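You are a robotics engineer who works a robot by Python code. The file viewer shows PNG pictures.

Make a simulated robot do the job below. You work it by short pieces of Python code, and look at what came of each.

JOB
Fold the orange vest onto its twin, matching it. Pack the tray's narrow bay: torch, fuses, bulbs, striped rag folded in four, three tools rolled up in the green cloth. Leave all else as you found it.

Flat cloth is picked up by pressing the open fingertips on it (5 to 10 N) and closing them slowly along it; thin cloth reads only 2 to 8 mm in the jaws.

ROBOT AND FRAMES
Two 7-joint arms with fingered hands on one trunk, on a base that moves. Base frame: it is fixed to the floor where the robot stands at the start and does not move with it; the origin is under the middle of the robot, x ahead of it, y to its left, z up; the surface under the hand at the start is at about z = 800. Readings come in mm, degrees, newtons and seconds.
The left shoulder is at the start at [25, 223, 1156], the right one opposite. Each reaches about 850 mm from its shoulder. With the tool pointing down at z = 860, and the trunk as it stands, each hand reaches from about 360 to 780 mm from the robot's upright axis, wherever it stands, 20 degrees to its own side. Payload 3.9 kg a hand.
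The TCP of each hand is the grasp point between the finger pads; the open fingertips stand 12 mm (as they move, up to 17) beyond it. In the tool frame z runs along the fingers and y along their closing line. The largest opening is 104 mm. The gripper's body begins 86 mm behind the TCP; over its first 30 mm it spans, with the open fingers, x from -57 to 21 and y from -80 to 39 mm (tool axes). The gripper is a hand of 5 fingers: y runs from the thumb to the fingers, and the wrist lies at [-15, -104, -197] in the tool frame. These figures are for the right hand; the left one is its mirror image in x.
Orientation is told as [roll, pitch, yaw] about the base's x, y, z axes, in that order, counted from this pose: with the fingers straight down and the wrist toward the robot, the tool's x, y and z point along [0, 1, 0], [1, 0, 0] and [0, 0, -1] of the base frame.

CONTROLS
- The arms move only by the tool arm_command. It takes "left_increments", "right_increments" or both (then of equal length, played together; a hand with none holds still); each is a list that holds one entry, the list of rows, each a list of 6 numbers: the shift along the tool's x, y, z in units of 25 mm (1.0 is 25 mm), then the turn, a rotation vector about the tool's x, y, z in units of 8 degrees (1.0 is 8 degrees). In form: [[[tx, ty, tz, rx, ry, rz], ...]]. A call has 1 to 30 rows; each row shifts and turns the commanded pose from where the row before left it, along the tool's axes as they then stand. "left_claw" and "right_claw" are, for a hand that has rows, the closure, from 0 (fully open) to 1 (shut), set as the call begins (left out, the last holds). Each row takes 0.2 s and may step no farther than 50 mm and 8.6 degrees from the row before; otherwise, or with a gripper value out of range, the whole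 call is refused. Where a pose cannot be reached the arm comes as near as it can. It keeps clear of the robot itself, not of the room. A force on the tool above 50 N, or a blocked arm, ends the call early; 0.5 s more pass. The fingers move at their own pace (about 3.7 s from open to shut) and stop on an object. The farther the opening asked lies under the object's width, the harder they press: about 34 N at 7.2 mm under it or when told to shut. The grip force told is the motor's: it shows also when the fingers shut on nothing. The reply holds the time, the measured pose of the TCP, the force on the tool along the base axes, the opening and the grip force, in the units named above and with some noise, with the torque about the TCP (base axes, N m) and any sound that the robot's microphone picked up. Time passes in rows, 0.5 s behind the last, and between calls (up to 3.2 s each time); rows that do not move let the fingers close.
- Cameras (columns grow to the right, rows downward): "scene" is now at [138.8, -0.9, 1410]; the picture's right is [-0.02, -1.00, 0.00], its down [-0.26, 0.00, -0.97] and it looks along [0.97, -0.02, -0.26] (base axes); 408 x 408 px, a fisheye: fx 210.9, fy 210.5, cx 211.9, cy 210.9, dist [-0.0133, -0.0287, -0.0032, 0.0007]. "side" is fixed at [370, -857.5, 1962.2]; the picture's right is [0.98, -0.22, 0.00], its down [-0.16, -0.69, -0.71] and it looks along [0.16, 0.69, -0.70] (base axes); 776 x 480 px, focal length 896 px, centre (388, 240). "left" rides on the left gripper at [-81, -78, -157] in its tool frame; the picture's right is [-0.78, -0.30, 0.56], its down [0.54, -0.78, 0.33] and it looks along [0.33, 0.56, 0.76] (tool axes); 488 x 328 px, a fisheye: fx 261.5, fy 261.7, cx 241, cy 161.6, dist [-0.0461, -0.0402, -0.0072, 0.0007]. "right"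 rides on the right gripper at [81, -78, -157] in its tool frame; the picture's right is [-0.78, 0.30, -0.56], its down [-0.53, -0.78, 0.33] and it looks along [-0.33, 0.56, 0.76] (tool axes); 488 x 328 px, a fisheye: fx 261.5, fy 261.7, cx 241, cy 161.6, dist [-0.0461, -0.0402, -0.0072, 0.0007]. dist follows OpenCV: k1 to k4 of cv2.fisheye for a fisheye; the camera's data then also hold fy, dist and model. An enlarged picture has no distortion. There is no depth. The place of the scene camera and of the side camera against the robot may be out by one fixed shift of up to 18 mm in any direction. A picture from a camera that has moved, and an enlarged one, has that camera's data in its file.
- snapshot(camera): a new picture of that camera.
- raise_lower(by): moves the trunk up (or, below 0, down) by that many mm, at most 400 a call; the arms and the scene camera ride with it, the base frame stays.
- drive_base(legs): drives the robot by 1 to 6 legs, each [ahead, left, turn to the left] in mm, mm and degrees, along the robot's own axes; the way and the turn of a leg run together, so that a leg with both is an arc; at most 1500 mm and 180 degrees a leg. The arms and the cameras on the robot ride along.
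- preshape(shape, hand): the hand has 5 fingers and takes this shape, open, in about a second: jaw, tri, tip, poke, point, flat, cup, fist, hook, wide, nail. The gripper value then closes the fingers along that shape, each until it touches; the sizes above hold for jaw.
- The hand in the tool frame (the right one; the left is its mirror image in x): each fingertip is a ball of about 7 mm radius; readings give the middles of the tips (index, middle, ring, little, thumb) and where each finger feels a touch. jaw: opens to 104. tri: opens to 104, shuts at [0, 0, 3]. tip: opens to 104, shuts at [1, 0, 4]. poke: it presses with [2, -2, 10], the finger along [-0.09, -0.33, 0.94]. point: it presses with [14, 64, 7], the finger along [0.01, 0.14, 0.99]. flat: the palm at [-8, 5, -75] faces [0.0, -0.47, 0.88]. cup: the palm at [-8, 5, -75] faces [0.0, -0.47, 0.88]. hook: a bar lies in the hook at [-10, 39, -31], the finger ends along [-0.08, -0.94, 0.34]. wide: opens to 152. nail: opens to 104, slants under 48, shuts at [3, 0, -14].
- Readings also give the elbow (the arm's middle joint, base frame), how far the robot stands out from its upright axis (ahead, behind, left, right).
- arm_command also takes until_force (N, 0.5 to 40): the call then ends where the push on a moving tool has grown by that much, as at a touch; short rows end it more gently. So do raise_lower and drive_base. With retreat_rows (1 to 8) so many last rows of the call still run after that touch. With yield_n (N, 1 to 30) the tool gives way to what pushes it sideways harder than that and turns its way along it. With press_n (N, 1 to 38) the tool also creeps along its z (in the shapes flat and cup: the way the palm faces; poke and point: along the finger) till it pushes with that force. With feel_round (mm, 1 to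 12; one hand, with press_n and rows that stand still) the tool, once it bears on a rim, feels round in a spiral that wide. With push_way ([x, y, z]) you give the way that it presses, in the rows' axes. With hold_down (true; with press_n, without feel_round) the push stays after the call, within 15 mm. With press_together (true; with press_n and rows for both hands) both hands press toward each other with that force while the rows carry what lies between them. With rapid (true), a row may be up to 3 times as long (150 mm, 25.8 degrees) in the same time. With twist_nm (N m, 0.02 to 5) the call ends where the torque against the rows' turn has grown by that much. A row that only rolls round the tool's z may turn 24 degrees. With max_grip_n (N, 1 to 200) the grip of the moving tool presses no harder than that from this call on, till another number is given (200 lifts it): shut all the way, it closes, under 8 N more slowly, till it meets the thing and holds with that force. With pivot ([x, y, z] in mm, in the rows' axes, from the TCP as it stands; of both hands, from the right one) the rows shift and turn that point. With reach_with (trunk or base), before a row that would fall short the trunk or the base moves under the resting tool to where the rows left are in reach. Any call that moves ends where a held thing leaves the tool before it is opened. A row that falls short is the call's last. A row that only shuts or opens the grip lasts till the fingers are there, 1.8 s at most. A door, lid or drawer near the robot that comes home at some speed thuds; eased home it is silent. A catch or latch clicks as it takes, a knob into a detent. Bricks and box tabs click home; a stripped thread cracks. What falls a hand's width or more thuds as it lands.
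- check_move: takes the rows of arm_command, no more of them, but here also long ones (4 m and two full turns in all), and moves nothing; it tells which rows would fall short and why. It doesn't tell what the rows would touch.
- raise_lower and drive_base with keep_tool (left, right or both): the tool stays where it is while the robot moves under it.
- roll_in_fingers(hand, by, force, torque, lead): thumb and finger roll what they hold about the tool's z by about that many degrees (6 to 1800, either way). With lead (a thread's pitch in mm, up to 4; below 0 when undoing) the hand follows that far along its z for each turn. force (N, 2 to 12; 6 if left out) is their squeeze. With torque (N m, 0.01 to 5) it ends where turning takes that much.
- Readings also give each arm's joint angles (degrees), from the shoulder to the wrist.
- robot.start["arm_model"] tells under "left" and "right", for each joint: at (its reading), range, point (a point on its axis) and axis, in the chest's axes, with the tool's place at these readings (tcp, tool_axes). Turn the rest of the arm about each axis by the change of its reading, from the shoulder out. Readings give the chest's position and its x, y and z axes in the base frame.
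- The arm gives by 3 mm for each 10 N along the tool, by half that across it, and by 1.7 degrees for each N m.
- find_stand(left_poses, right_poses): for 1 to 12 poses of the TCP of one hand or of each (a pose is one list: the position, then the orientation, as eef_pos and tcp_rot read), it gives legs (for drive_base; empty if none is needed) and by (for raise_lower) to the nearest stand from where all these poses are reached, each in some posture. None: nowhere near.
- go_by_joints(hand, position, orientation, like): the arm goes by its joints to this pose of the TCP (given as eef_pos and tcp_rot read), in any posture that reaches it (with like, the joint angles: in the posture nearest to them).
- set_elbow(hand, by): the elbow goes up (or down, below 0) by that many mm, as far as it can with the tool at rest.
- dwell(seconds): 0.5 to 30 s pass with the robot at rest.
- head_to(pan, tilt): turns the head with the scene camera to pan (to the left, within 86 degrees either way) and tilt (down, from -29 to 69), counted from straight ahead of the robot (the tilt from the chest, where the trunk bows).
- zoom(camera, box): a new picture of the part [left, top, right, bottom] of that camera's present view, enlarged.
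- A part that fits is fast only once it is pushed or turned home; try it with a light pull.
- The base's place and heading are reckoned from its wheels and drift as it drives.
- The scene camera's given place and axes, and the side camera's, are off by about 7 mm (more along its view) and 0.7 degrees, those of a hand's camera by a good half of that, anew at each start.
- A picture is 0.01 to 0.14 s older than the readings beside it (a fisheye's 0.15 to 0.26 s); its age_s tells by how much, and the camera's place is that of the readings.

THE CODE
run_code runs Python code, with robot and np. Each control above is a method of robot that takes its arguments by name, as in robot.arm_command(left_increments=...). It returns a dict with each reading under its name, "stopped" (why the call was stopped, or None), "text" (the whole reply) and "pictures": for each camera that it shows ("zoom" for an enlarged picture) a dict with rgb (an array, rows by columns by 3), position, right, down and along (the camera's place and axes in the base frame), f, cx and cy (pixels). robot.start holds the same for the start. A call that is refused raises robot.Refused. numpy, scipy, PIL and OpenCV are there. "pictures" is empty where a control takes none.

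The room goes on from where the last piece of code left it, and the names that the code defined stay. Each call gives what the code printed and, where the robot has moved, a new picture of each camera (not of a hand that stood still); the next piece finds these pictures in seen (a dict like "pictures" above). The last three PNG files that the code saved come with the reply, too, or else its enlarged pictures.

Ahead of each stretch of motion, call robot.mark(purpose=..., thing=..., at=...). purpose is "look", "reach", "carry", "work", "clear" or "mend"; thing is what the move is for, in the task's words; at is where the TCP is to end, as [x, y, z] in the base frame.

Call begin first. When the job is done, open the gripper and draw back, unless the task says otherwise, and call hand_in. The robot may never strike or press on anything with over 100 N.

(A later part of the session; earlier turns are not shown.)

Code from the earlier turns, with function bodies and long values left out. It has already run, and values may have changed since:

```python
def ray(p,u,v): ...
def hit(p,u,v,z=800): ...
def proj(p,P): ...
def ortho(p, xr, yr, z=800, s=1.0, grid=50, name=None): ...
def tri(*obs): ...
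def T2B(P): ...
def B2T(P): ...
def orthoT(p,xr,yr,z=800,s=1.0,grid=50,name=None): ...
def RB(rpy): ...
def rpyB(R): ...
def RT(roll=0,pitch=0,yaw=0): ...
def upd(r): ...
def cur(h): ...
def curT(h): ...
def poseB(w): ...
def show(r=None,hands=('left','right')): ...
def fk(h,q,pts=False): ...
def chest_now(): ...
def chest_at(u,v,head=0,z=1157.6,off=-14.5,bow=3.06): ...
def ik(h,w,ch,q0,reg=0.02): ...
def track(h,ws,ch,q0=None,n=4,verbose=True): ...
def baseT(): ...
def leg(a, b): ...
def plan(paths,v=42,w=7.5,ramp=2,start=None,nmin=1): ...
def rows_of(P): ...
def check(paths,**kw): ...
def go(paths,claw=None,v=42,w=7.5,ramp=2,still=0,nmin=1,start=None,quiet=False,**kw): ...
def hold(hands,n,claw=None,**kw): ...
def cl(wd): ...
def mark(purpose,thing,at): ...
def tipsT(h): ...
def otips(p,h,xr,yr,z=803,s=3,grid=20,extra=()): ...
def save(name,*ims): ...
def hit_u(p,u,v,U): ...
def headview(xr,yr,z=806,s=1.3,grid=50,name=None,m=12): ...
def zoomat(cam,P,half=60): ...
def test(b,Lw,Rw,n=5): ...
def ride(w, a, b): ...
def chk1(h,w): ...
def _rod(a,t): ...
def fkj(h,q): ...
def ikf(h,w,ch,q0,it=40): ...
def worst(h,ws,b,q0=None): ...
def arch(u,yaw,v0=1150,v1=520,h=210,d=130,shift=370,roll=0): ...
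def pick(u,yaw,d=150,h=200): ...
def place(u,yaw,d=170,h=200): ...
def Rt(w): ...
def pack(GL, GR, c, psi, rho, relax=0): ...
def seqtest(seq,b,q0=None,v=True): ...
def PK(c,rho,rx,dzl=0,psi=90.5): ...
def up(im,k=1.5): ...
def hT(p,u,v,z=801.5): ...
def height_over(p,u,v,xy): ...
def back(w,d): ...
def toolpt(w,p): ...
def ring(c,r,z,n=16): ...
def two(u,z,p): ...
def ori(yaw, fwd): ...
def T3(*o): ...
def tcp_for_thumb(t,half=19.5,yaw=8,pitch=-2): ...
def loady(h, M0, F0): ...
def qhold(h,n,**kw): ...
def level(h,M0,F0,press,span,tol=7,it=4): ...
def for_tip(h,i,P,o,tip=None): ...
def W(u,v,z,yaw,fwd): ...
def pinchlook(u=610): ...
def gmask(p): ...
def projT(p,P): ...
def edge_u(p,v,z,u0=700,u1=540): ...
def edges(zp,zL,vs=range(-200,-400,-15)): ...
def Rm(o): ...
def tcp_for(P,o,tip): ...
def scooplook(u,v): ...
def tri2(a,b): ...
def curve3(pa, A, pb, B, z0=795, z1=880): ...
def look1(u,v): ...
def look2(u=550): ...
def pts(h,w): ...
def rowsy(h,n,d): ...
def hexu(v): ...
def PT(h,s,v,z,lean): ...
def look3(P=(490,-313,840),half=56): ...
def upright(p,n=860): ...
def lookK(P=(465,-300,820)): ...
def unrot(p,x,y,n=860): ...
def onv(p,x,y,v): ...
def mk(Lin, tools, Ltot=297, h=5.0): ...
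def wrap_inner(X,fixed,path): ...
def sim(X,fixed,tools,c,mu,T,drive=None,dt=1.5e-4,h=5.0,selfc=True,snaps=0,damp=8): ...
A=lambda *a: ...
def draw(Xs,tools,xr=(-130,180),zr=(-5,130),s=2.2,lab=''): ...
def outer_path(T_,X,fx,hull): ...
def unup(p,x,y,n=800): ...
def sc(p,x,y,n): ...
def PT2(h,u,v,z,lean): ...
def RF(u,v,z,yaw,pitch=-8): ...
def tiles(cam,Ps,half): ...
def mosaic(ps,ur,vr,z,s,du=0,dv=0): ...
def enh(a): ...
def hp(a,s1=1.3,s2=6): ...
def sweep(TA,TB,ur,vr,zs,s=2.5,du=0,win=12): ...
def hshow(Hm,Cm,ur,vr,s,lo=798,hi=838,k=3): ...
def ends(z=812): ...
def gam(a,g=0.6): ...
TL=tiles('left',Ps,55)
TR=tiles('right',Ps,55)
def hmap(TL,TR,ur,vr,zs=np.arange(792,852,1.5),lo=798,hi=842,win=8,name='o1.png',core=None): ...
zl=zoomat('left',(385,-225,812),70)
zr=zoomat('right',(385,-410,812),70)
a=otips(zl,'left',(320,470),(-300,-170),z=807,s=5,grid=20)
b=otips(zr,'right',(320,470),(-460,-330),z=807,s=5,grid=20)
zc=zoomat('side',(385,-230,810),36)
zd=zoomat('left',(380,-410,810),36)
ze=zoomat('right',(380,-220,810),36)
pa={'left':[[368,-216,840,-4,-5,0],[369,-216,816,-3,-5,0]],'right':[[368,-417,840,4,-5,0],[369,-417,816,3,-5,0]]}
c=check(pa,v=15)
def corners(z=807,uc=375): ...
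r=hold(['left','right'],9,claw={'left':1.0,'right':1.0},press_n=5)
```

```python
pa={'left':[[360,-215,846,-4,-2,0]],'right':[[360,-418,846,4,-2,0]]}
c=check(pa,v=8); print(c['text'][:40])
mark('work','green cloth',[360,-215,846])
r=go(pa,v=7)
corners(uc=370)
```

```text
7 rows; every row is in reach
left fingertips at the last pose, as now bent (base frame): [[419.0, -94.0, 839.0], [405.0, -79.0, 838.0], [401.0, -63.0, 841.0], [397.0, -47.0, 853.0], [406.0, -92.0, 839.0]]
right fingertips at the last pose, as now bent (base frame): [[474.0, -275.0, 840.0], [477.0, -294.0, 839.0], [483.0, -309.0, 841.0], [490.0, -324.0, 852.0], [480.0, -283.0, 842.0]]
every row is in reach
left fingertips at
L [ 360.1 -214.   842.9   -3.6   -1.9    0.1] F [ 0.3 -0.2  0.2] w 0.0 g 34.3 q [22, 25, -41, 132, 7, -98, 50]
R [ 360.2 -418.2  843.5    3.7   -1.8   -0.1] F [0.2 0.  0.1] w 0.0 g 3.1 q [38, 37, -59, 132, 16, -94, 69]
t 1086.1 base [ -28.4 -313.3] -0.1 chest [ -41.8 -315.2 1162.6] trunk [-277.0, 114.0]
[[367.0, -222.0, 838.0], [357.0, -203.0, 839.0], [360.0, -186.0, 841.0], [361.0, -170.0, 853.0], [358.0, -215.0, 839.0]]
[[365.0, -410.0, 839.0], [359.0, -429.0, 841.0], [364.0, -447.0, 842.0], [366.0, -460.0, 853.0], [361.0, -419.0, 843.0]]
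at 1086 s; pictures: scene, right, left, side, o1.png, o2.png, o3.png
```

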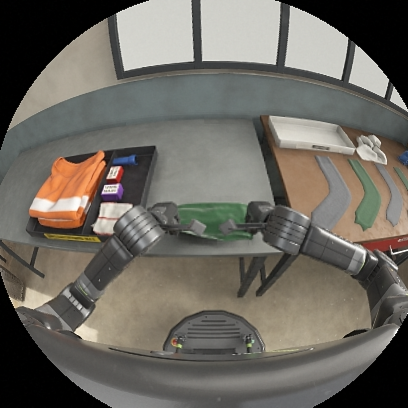

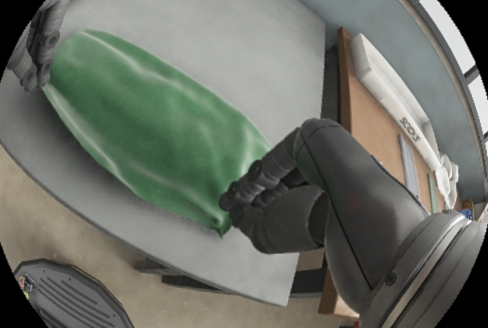

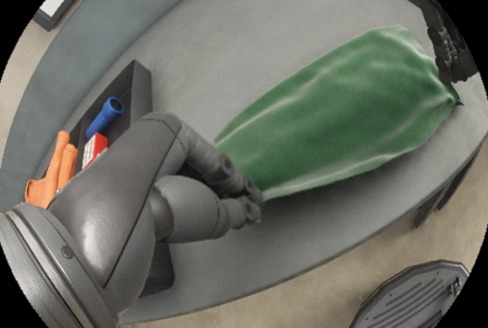

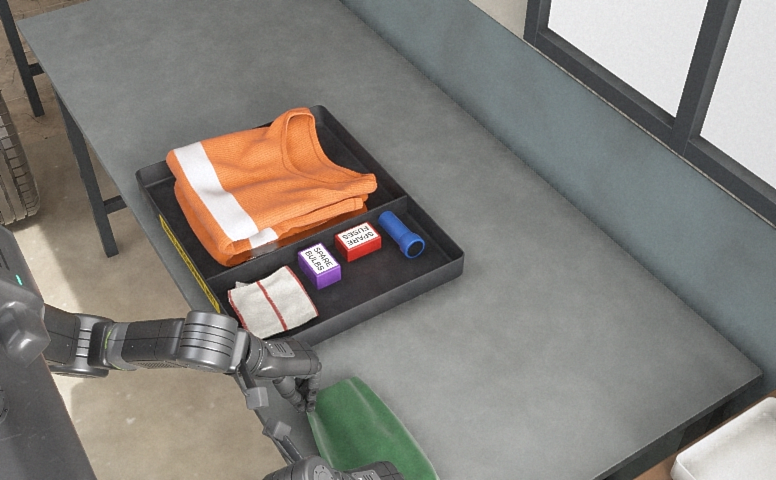

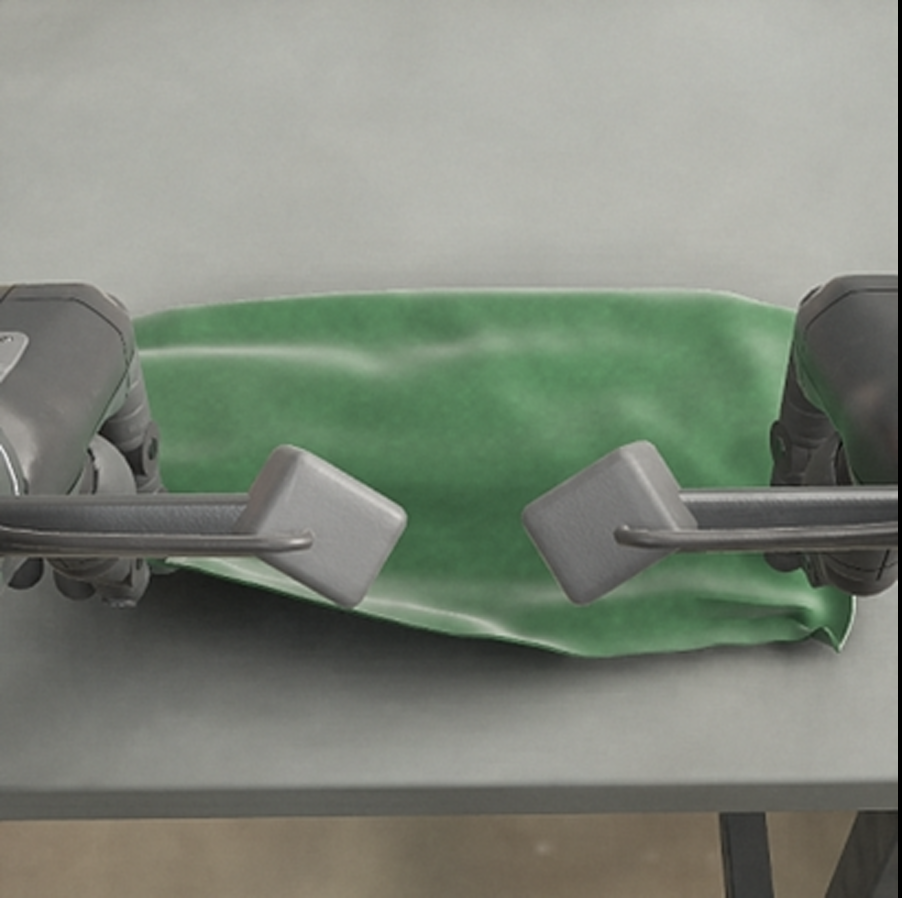

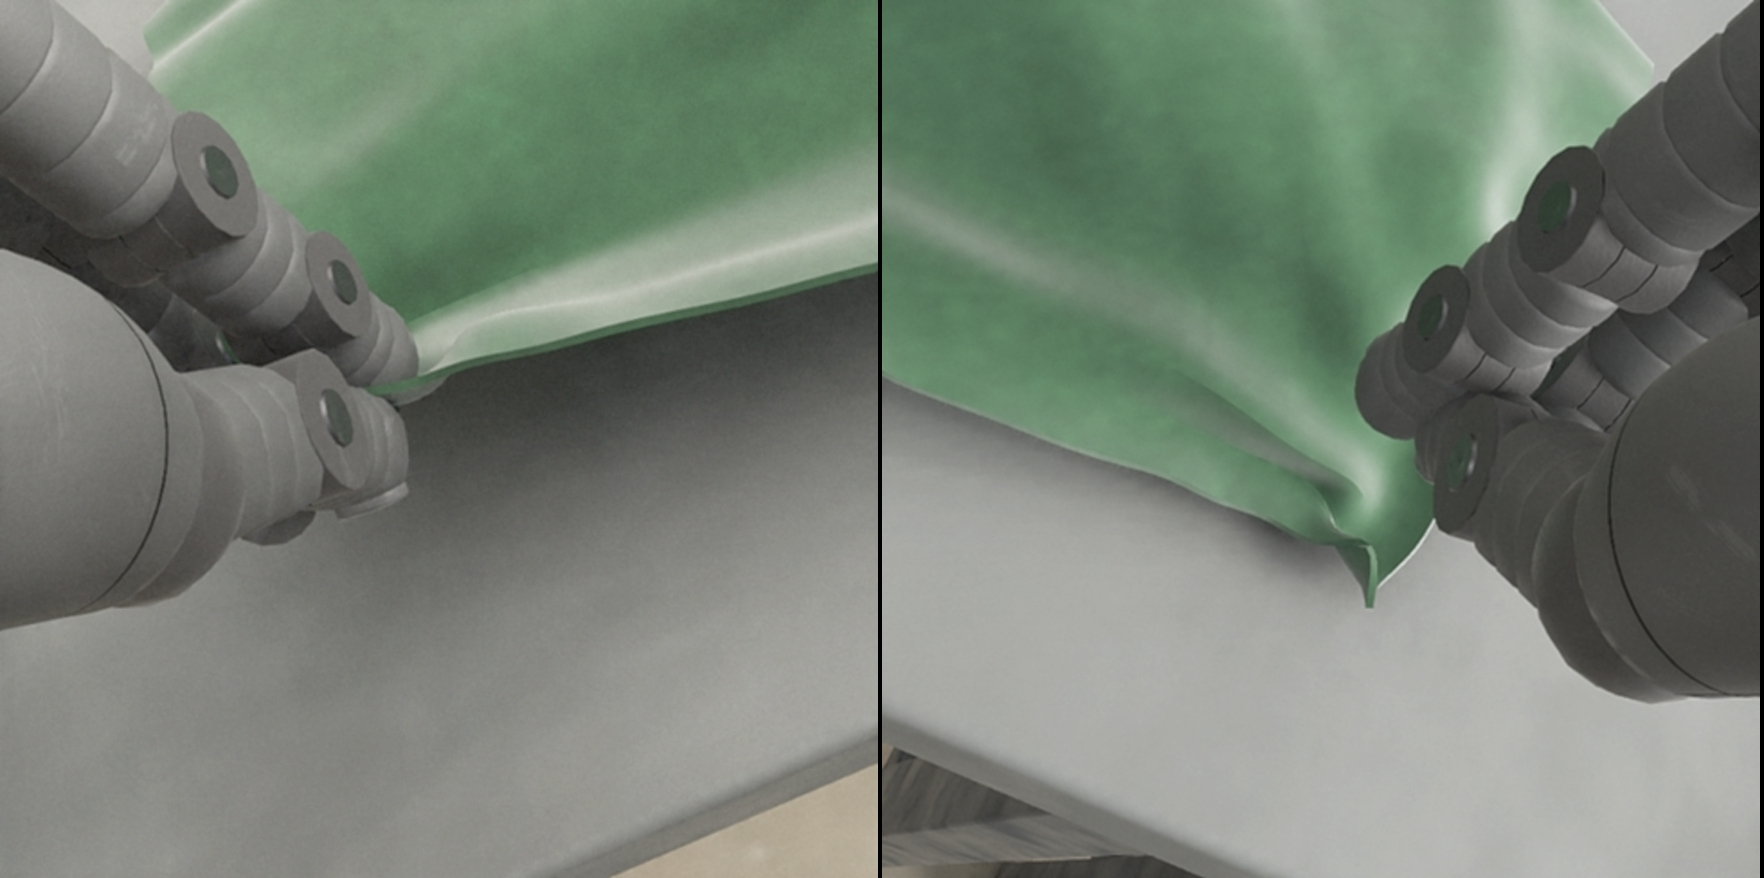

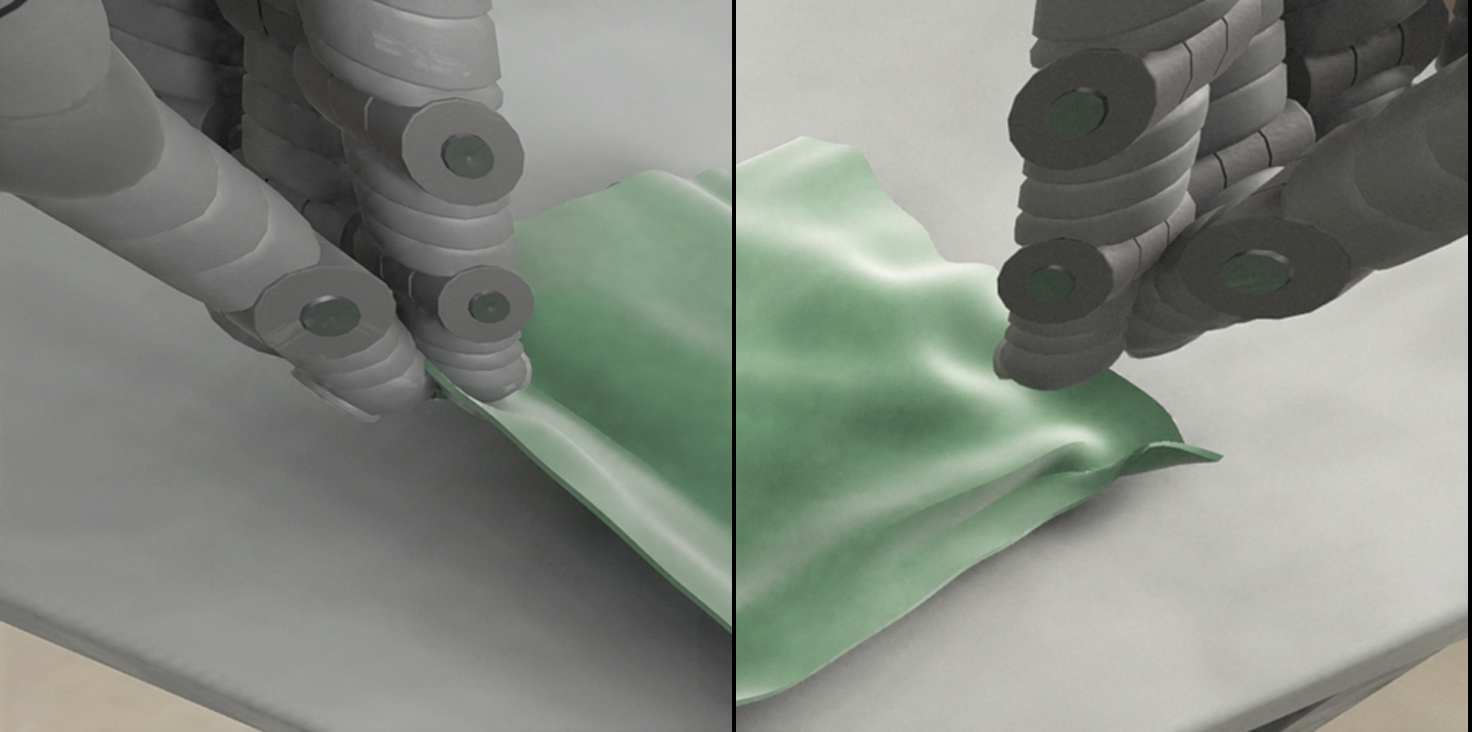

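```python
za=zoomat('right',(365,-395,810),60); zb=zoomat('left',(365,-395,810),45)
a=otips(za,'right',(320,430),(-450,-320),z=808,s=6,grid=10); b=orthoT(zb,(320,430),(-450,-320),z=808,s=6,grid=10)
save('o1.png',gam(a,.8),gam(b,.8))
Ps=[(u,v,812) for u in (370,440) for v in (-260,-315,-370,-425)]
TL=tiles('left',Ps,55); TR=tiles('right',Ps,55)
Hm,Cm=hmap(TL,TR,(330,500),(-450,-220),name='o2.png',core=((370,460),(-390,-280)))
```

```text
du -0.6 0.79
v:  [-240, -260, -280, -300, -320, -340, -360, -380, -400, -420, -440]
490 [798, 796, 796, 0, 0, 796, 0, 0, 795, 0, 0]
480 [807, 796, 0, 0, 0, 793, 808, 0, 0, 0, 0]
470 [808, 805, 0, 0, 798, 814, 0, 814, 0, 0, 0]
460 [822, 823, 825, 825, 810, 828, 828, 816, 0, 0, 0]
450 [826, 826, 825, 826, 829, 832, 834, 834, 843, 837, 0]
440 [826, 831, 828, 829, 831, 834, 834, 832, 837, 835, 0]
430 [831, 846, 832, 832, 834, 832, 831, 832, 837, 838, 0]
420 [831, 850, 850, 831, 832, 832, 832, 832, 837, 0, 0]
410 [831, 831, 829, 829, 831, 832, 832, 834, 835, 829, 0]
400 [832, 831, 829, 829, 831, 832, 832, 835, 835, 0, 0]
390 [850, 828, 826, 828, 826, 826, 829, 832, 834, 0, 0]
380 [819, 805, 817, 819, 820, 822, 826, 825, 819, 792, 0]
370 [828, 819, 817, 817, 0, 817, 820, 820, 808, 795, 0]
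360 [840, 829, 822, 817, 814, 820, 823, 825, 816, 816, 0]
350 [843, 838, 832, 825, 820, 814, 841, 822, 822, 822, 0]
340 [0, 0, 838, 828, 825, 816, 829, 829, 810, 813, 817]
at 1086 s; pictures: o1.png, o2.png
```

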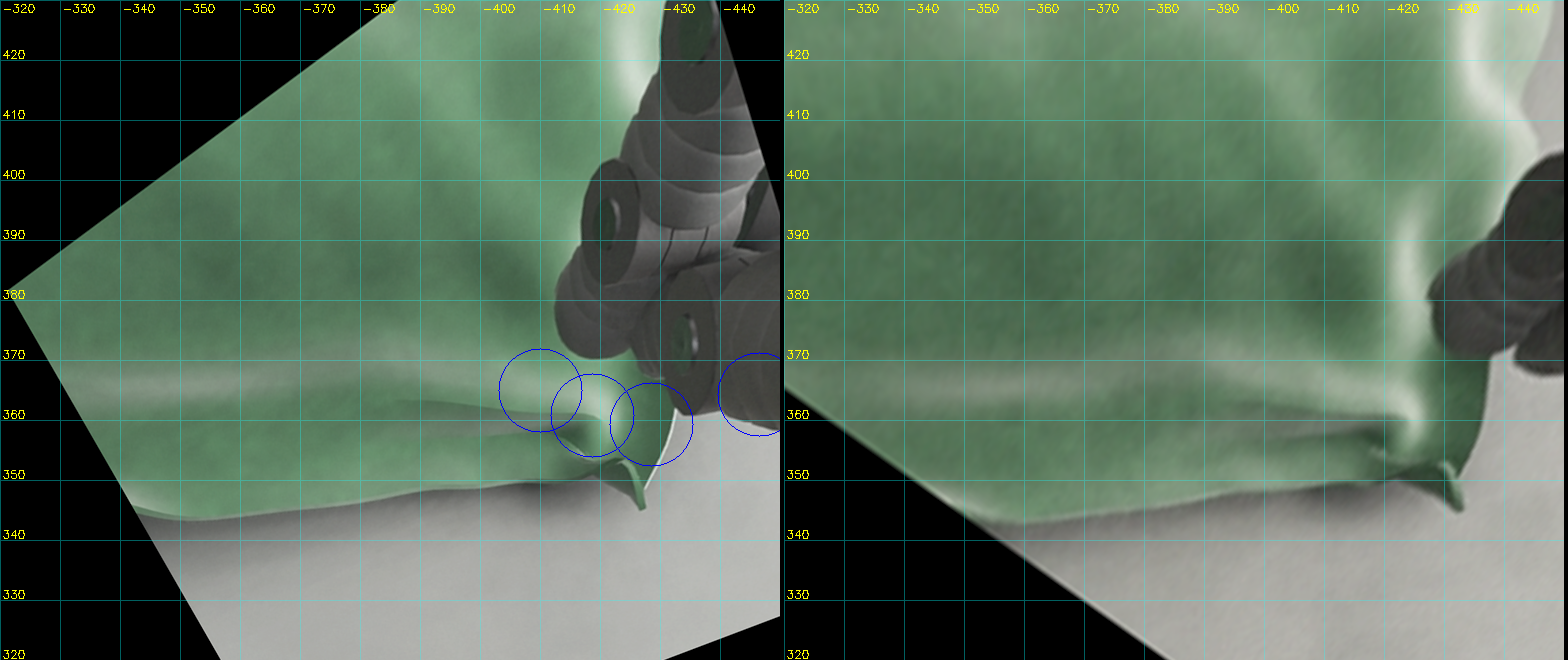

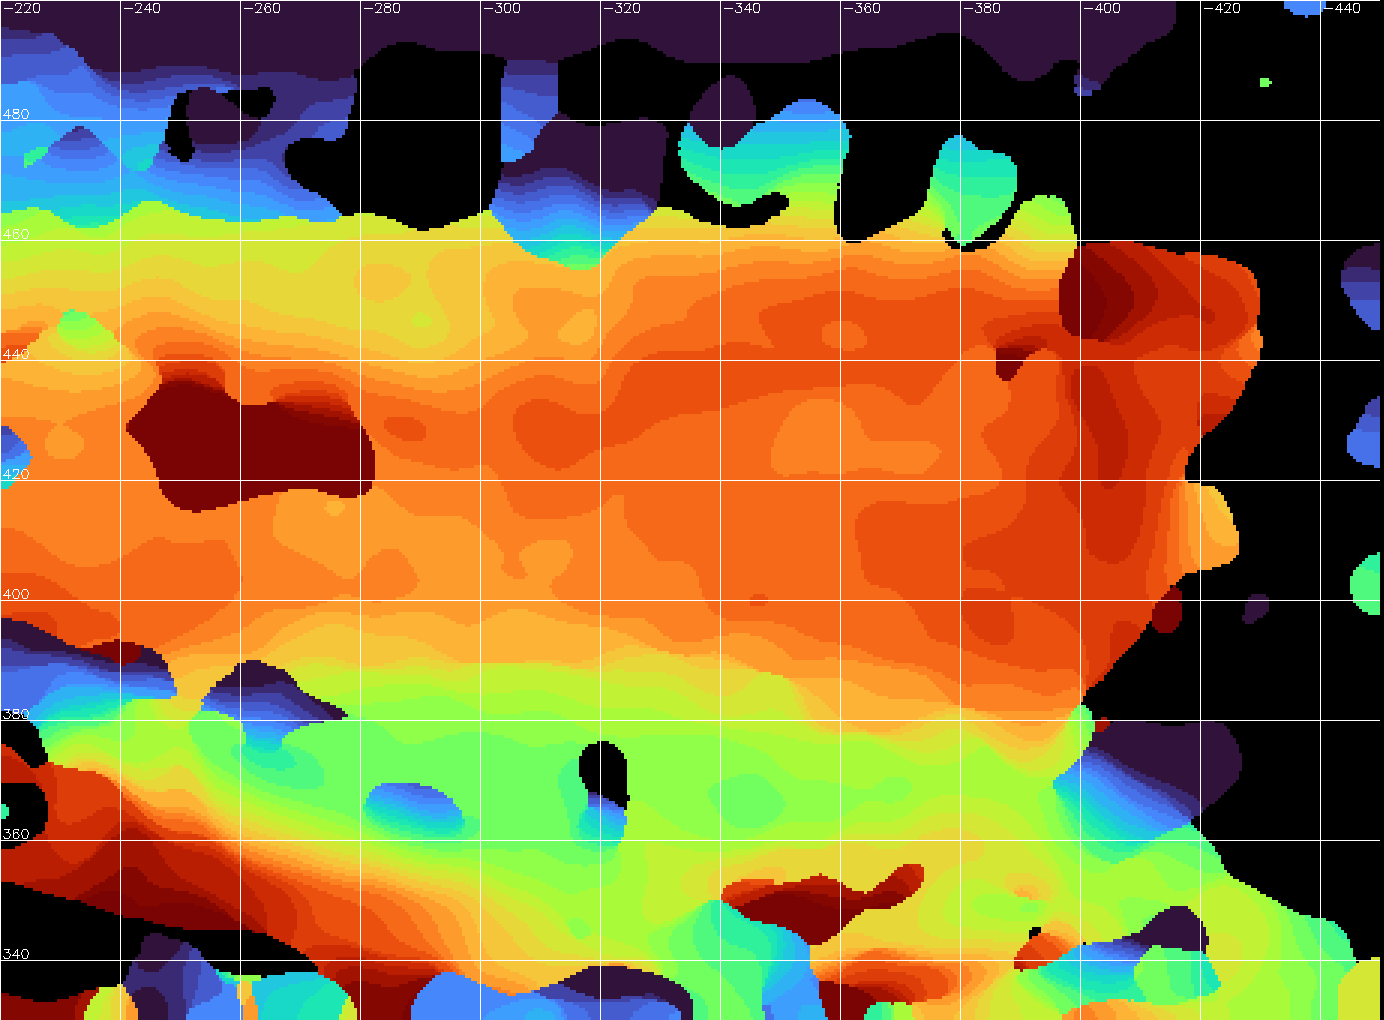

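```python
pa={'right':[[357,-412,842,5,-5,0],[357,-408,817,4,-6,0]]}
c=check(pa,v=15); print(c['text'][:40])
mark('mend','green cloth',[357,-408,813])
r=hold(['right'],1,claw={'right':cl(27)})
r=go(pa,claw={'right':cl(27)},v=8)
r=hold(['right'],5,press_n=7)
corners(uc=360)
```

```text
5 rows; every row is in reach
right fingertips at the last pose, as now bent (base frame): [[471.0, -264.0, 813.0], [471.0, -284.0, 814.0], [481.0, -299.0, 815.0], [487.0, -313.0, 826.0], [469.0, -274.0, 818.0]]
every row is in reach
right fingertips a
R [ 360.2 -418.2  843.3    3.7   -1.8   -0.1] F [0.3 0.1 0.2] w 29.4 g 0.0 q [38, 37, -59, 132, 16, -94, 69]
t 1087.6 base [ -28.3 -313.3] -0.1 chest [ -41.8 -315.3 1162.6] trunk [-277.0, 114.0]
R [ 356.9 -408.1  817.1    4.1   -6.1    0. ] F [ 0.  -0.2  0.4] w 27.8 g 0.0 q [34, 36, -63, 130, 6, -89, 71]
t 1089.5 base [ -28.3 -313.3] -0.1 chest [ -41.9 -315.2 1162.6] trunk [-277.0, 114.0]
R [ 356.9 -408.1  814.5    4.3   -5.8   -0.1] F [-1.  -1.4  7.6] w 27.4 g 0.1 q [34, 37, -63, 130, 6, -89, 71]
t 1091.1 base [ -28.4 -313.3] -0.1 chest [ -42.6 -315.4 1162.6] trunk [-277.0, 114.0]
[[367.0, -222.0, 838.0], [357.0, -204.0, 840.0], [360.0, -186.0, 841.0], [361.0, -171.0, 854.0], [357.0, -216.0, 839.0]]
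[[377.0, -402.0, 813.0], [376.0, -418.0, 812.0], [378.0, -436.0, 815.0], [379.0, -451.0, 825.0], [336.0, -408.0, 810.0]]
at 1091 s; pictures: scene, right, side, o1.png, o2.png, o3.png
```

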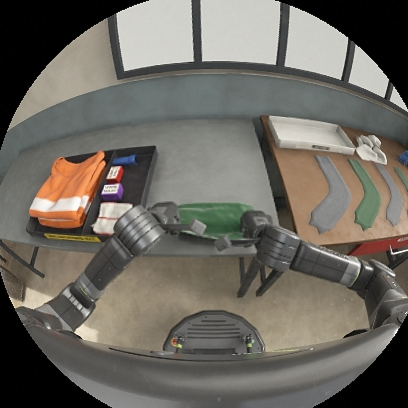

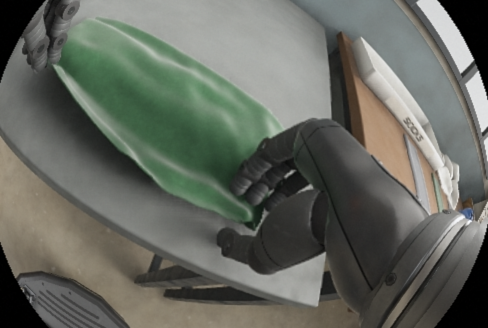

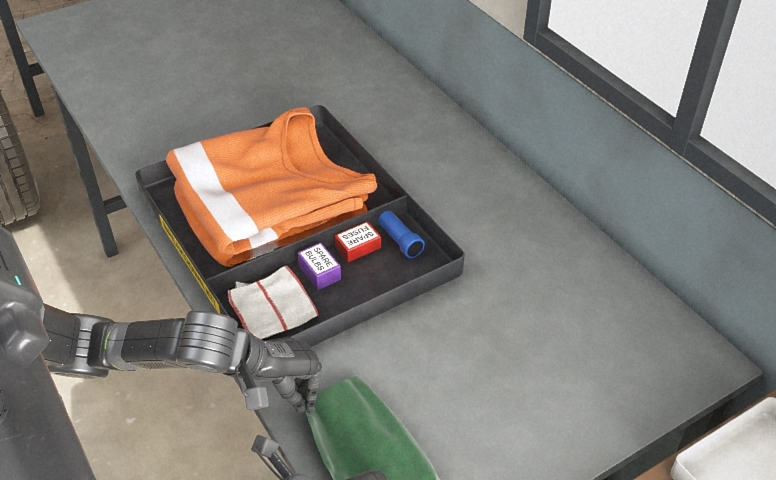

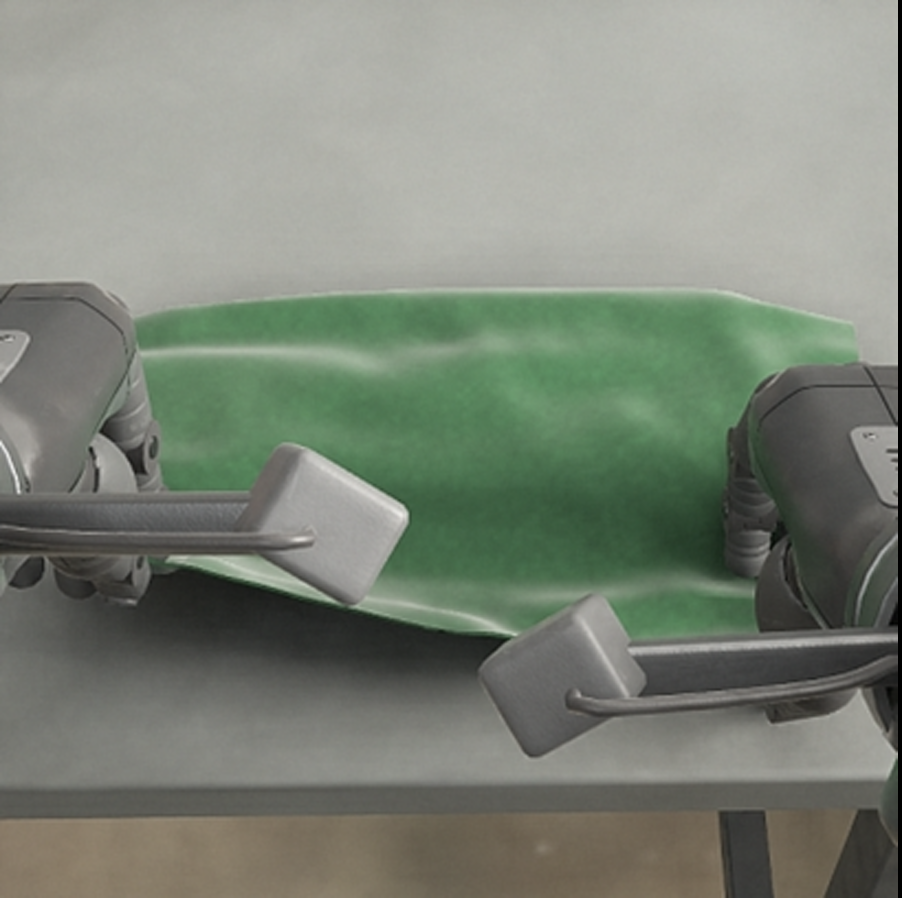

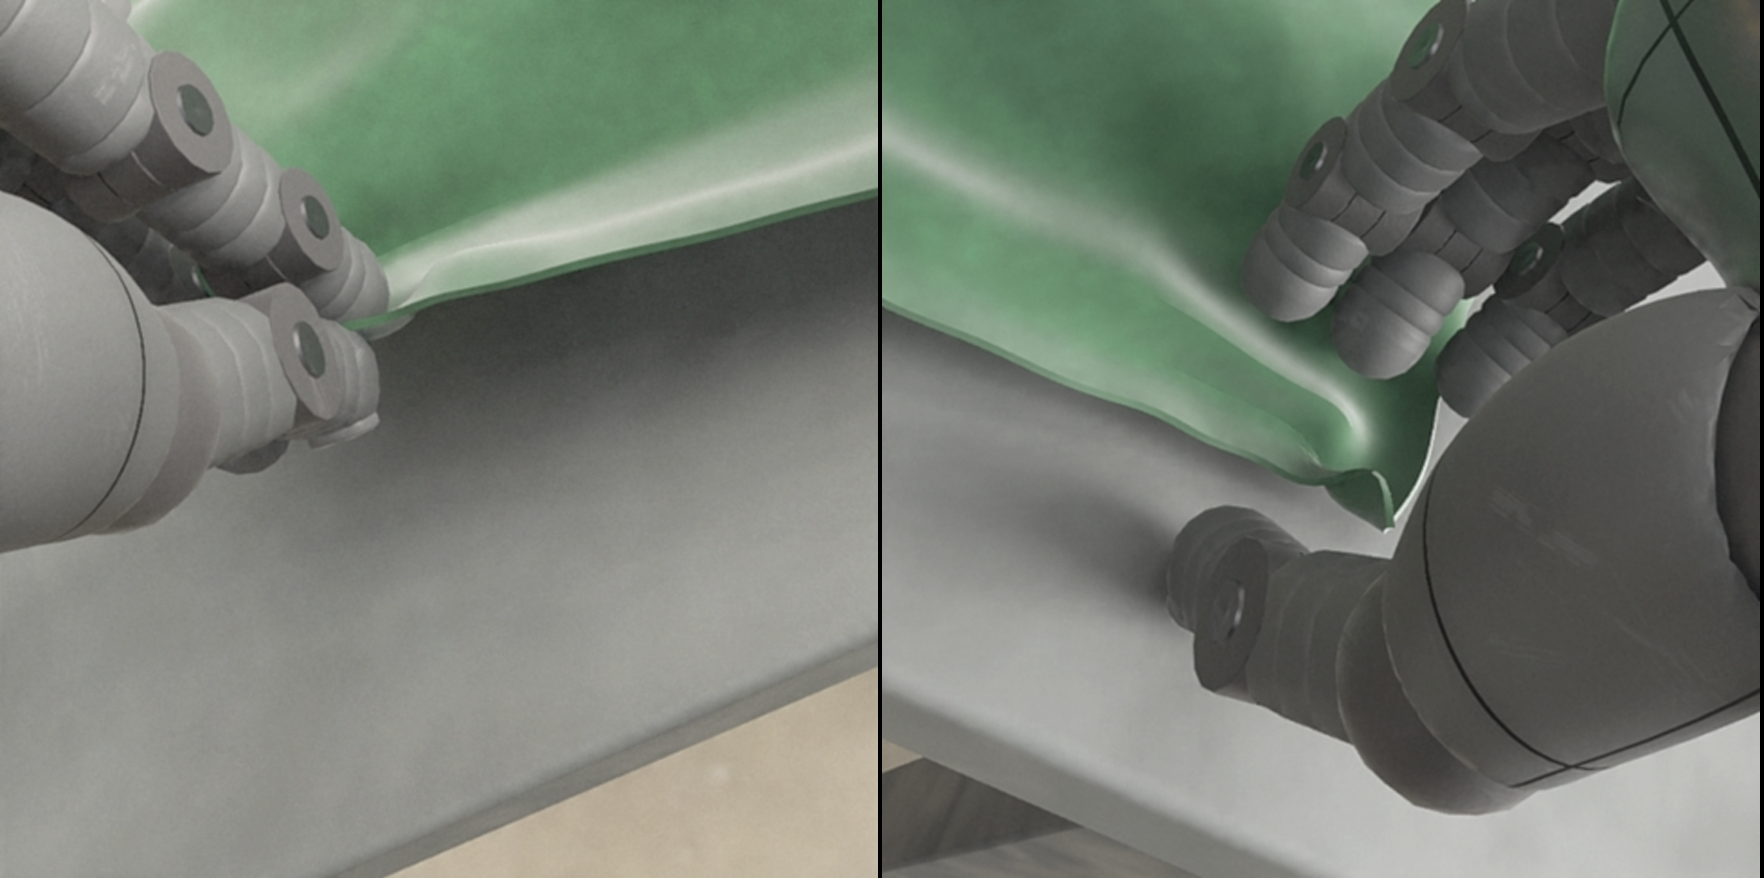

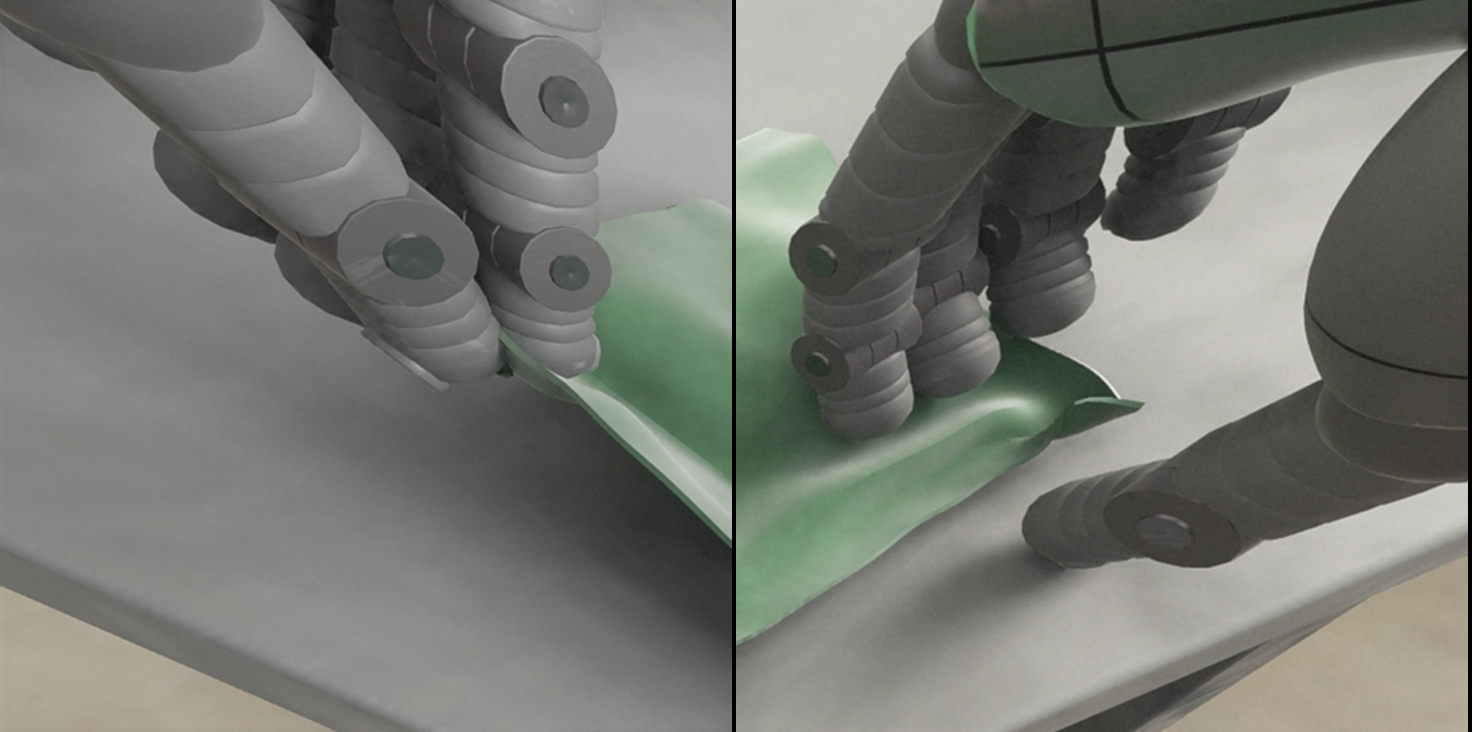

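```python
mark('work','green cloth',[357,-408,813])
r=hold(['right'],5,claw={'right':cl(15)},press_n=7)
corners(uc=360)
```

```text
R [ 358.7 -407.   811.7    4.4   -6.2   -0.1] F [ 0.8 -0.5  8.3] w 6.4 g 0.4 q [33, 36, -63, 129, 5, -88, 72]
t 1093.5 base [ -28.3 -313.3] -0.1 chest [ -42.4 -315.2 1162.6] trunk [-277.0, 114.0]
[[367.0, -222.0, 838.0], [357.0, -204.0, 840.0], [360.0, -186.0, 841.0], [361.0, -170.0, 854.0], [357.0, -216.0, 839.0]]
[[370.0, -401.0, 809.0], [368.0, -418.0, 809.0], [365.0, -435.0, 810.0], [366.0, -451.0, 821.0], [355.0, -406.0, 811.0]]
at 1094 s; pictures: scene, right, side, o1.png, o2.png, o3.png
```

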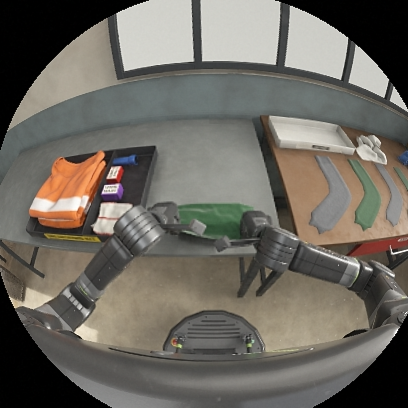

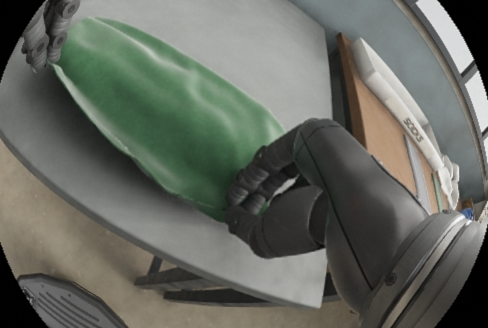

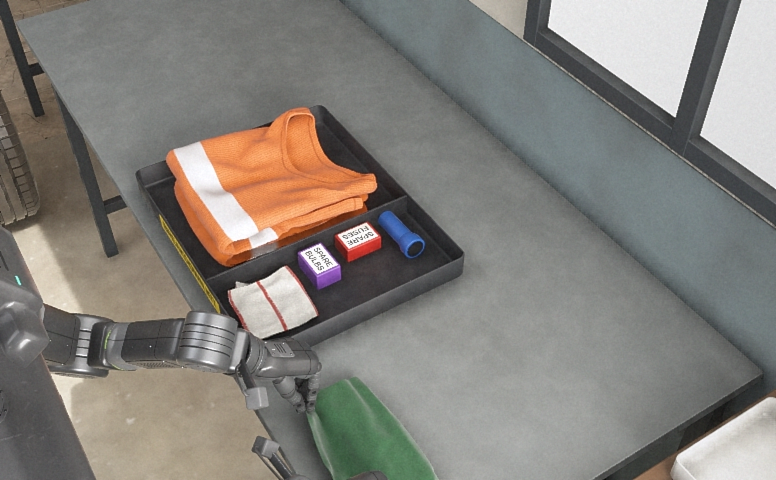

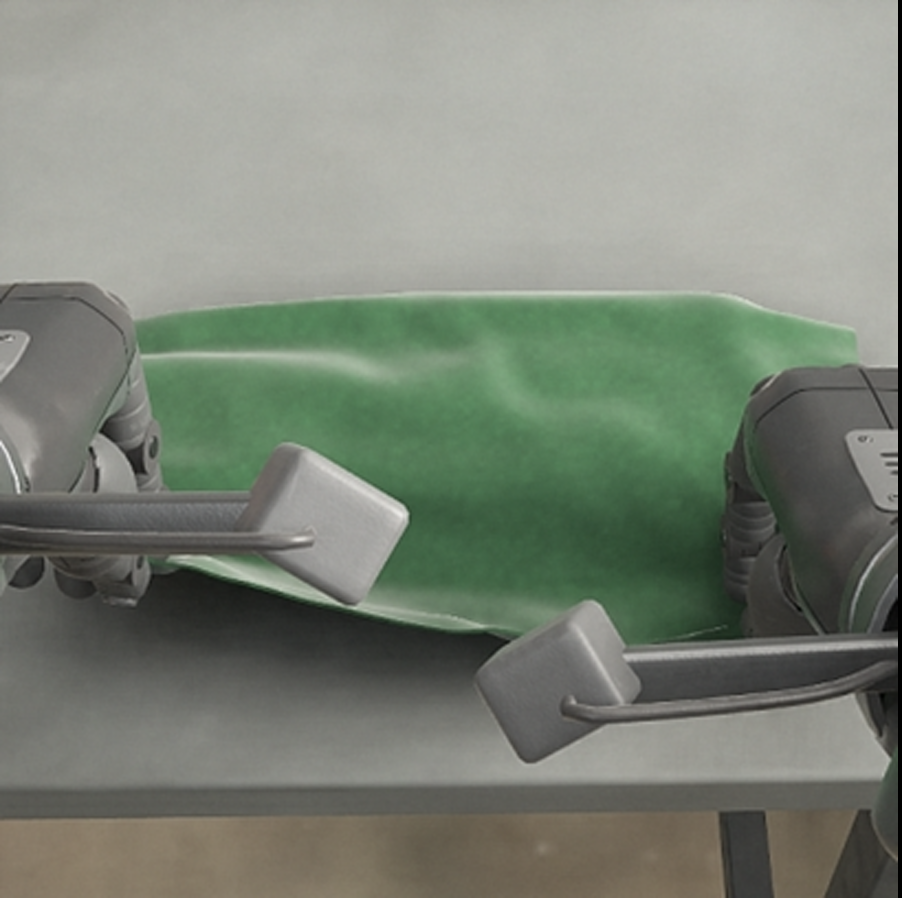

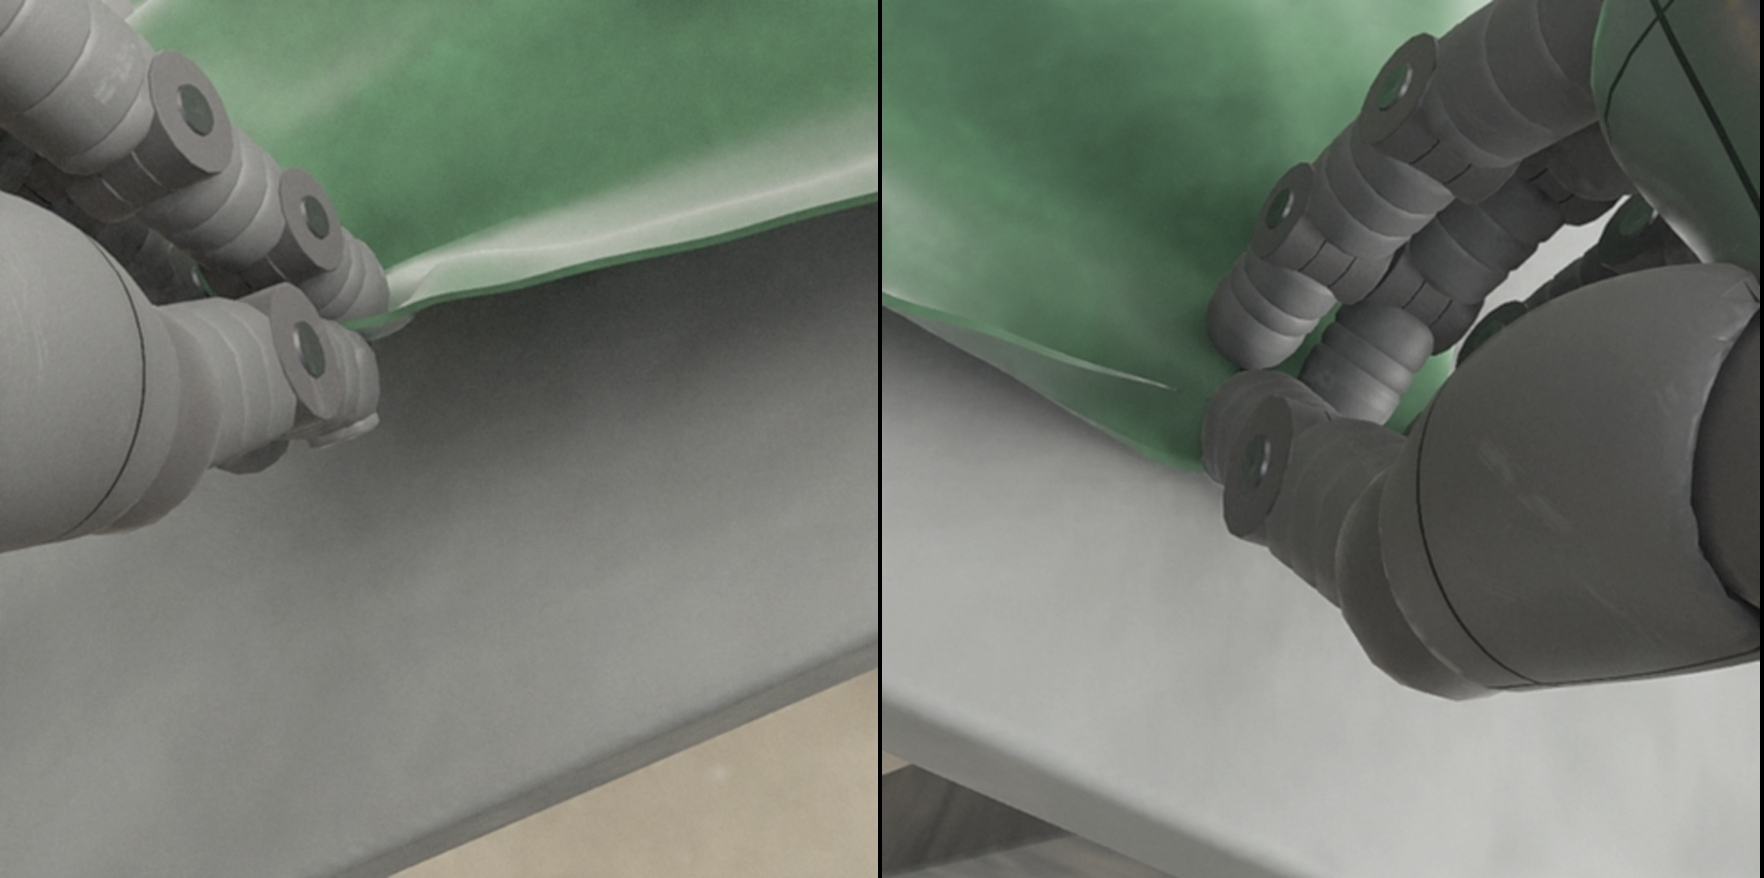

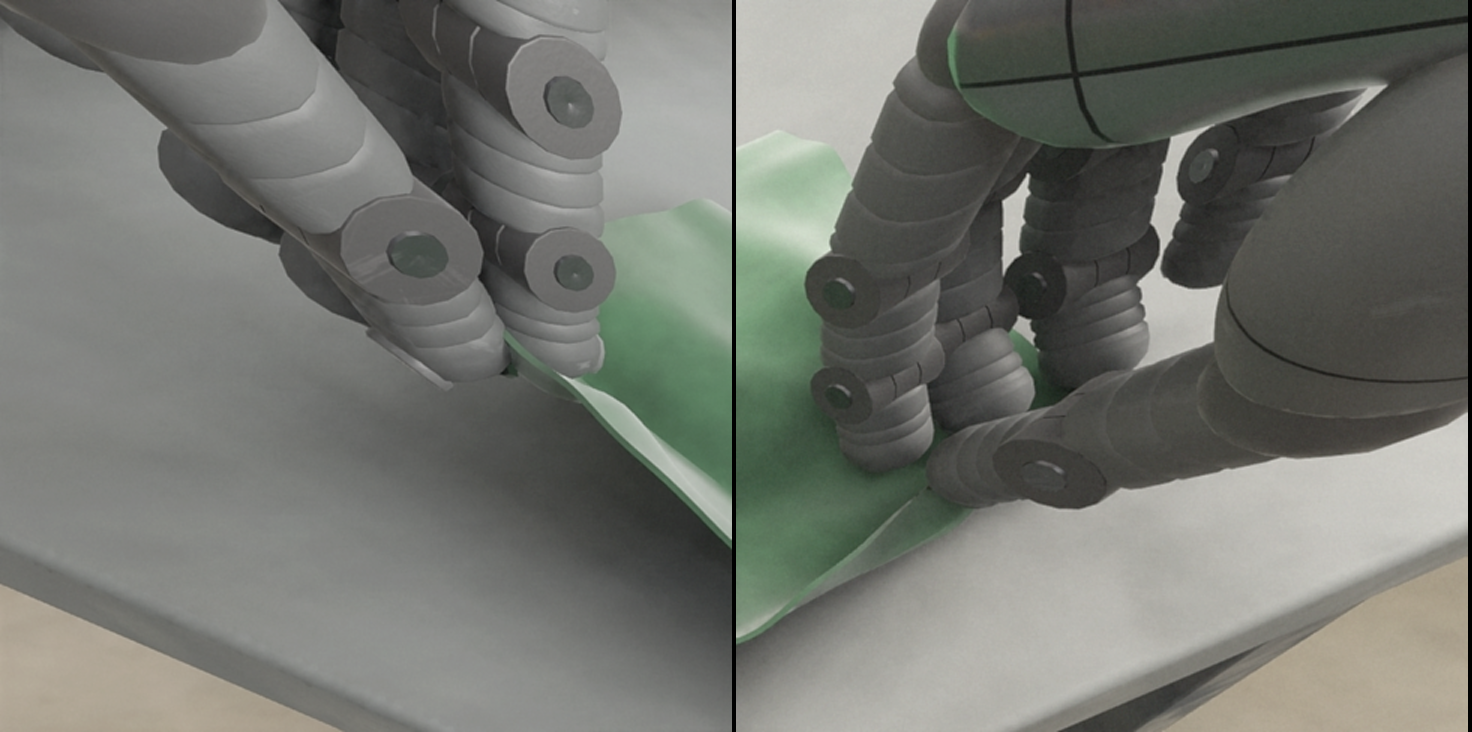

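```python
pa={'left':[[366,-216,868,-5,-2,0],[382,-218,896,-6,-2,0]],'right':[[356,-410,832,6,-6,0],[345,-414,858,8,-6,0]]}
c=check(pa,v=10); print(c['text'][:40])
mark('mend','green cloth',[345,-414,858])
r=go(pa,claw={'right':cl(44)},v=8)
corners(uc=370)
```

```text
8 rows; every row is in reach
left fingertips at the last pose, as now bent (base frame): [[441.0, -91.0, 891.0], [426.0, -76.0, 891.0], [423.0, -59.0, 893.0], [419.0, -43.0, 904.0], [430.0, -88.0, 892.0]]
right fingertips at the last pose, as now bent (base frame): [[467.0, -274.0, 852.0], [470.0, -291.0, 851.0], [473.0, -308.0, 851.0], [479.0, -323.0, 861.0], [454.0, -284.0, 853.0]]
every row is in reach
left fingertips at
L [ 382.6 -218.1  895.7   -6.1   -1.8    0.2] F [ 0.3 -0.1  0.2] w 0.0 g 34.4 q [30, 22, -36, 131, 14, -105, 48]
R [ 344.9 -414.3  853.9    7.7   -5.8   -0.1] F [ 0.1 -0.   0.2] w 45.1 g 0.0 q [34, 39, -58, 137, 11, -92, 72]
t 1095.9 base [ -28.3 -313.3] -0.1 chest [ -41.7 -315.5 1162.6] trunk [-277.0, 114.0]
[[390.0, -226.0, 891.0], [380.0, -207.0, 891.0], [383.0, -190.0, 892.0], [384.0, -174.0, 904.0], [380.0, -219.0, 892.0]]
[[374.0, -408.0, 853.0], [375.0, -425.0, 851.0], [375.0, -442.0, 853.0], [375.0, -457.0, 864.0], [316.0, -414.0, 848.0]]
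at 1096 s; pictures: scene, right, left, side, o1.png, o2.png, o3.png
```

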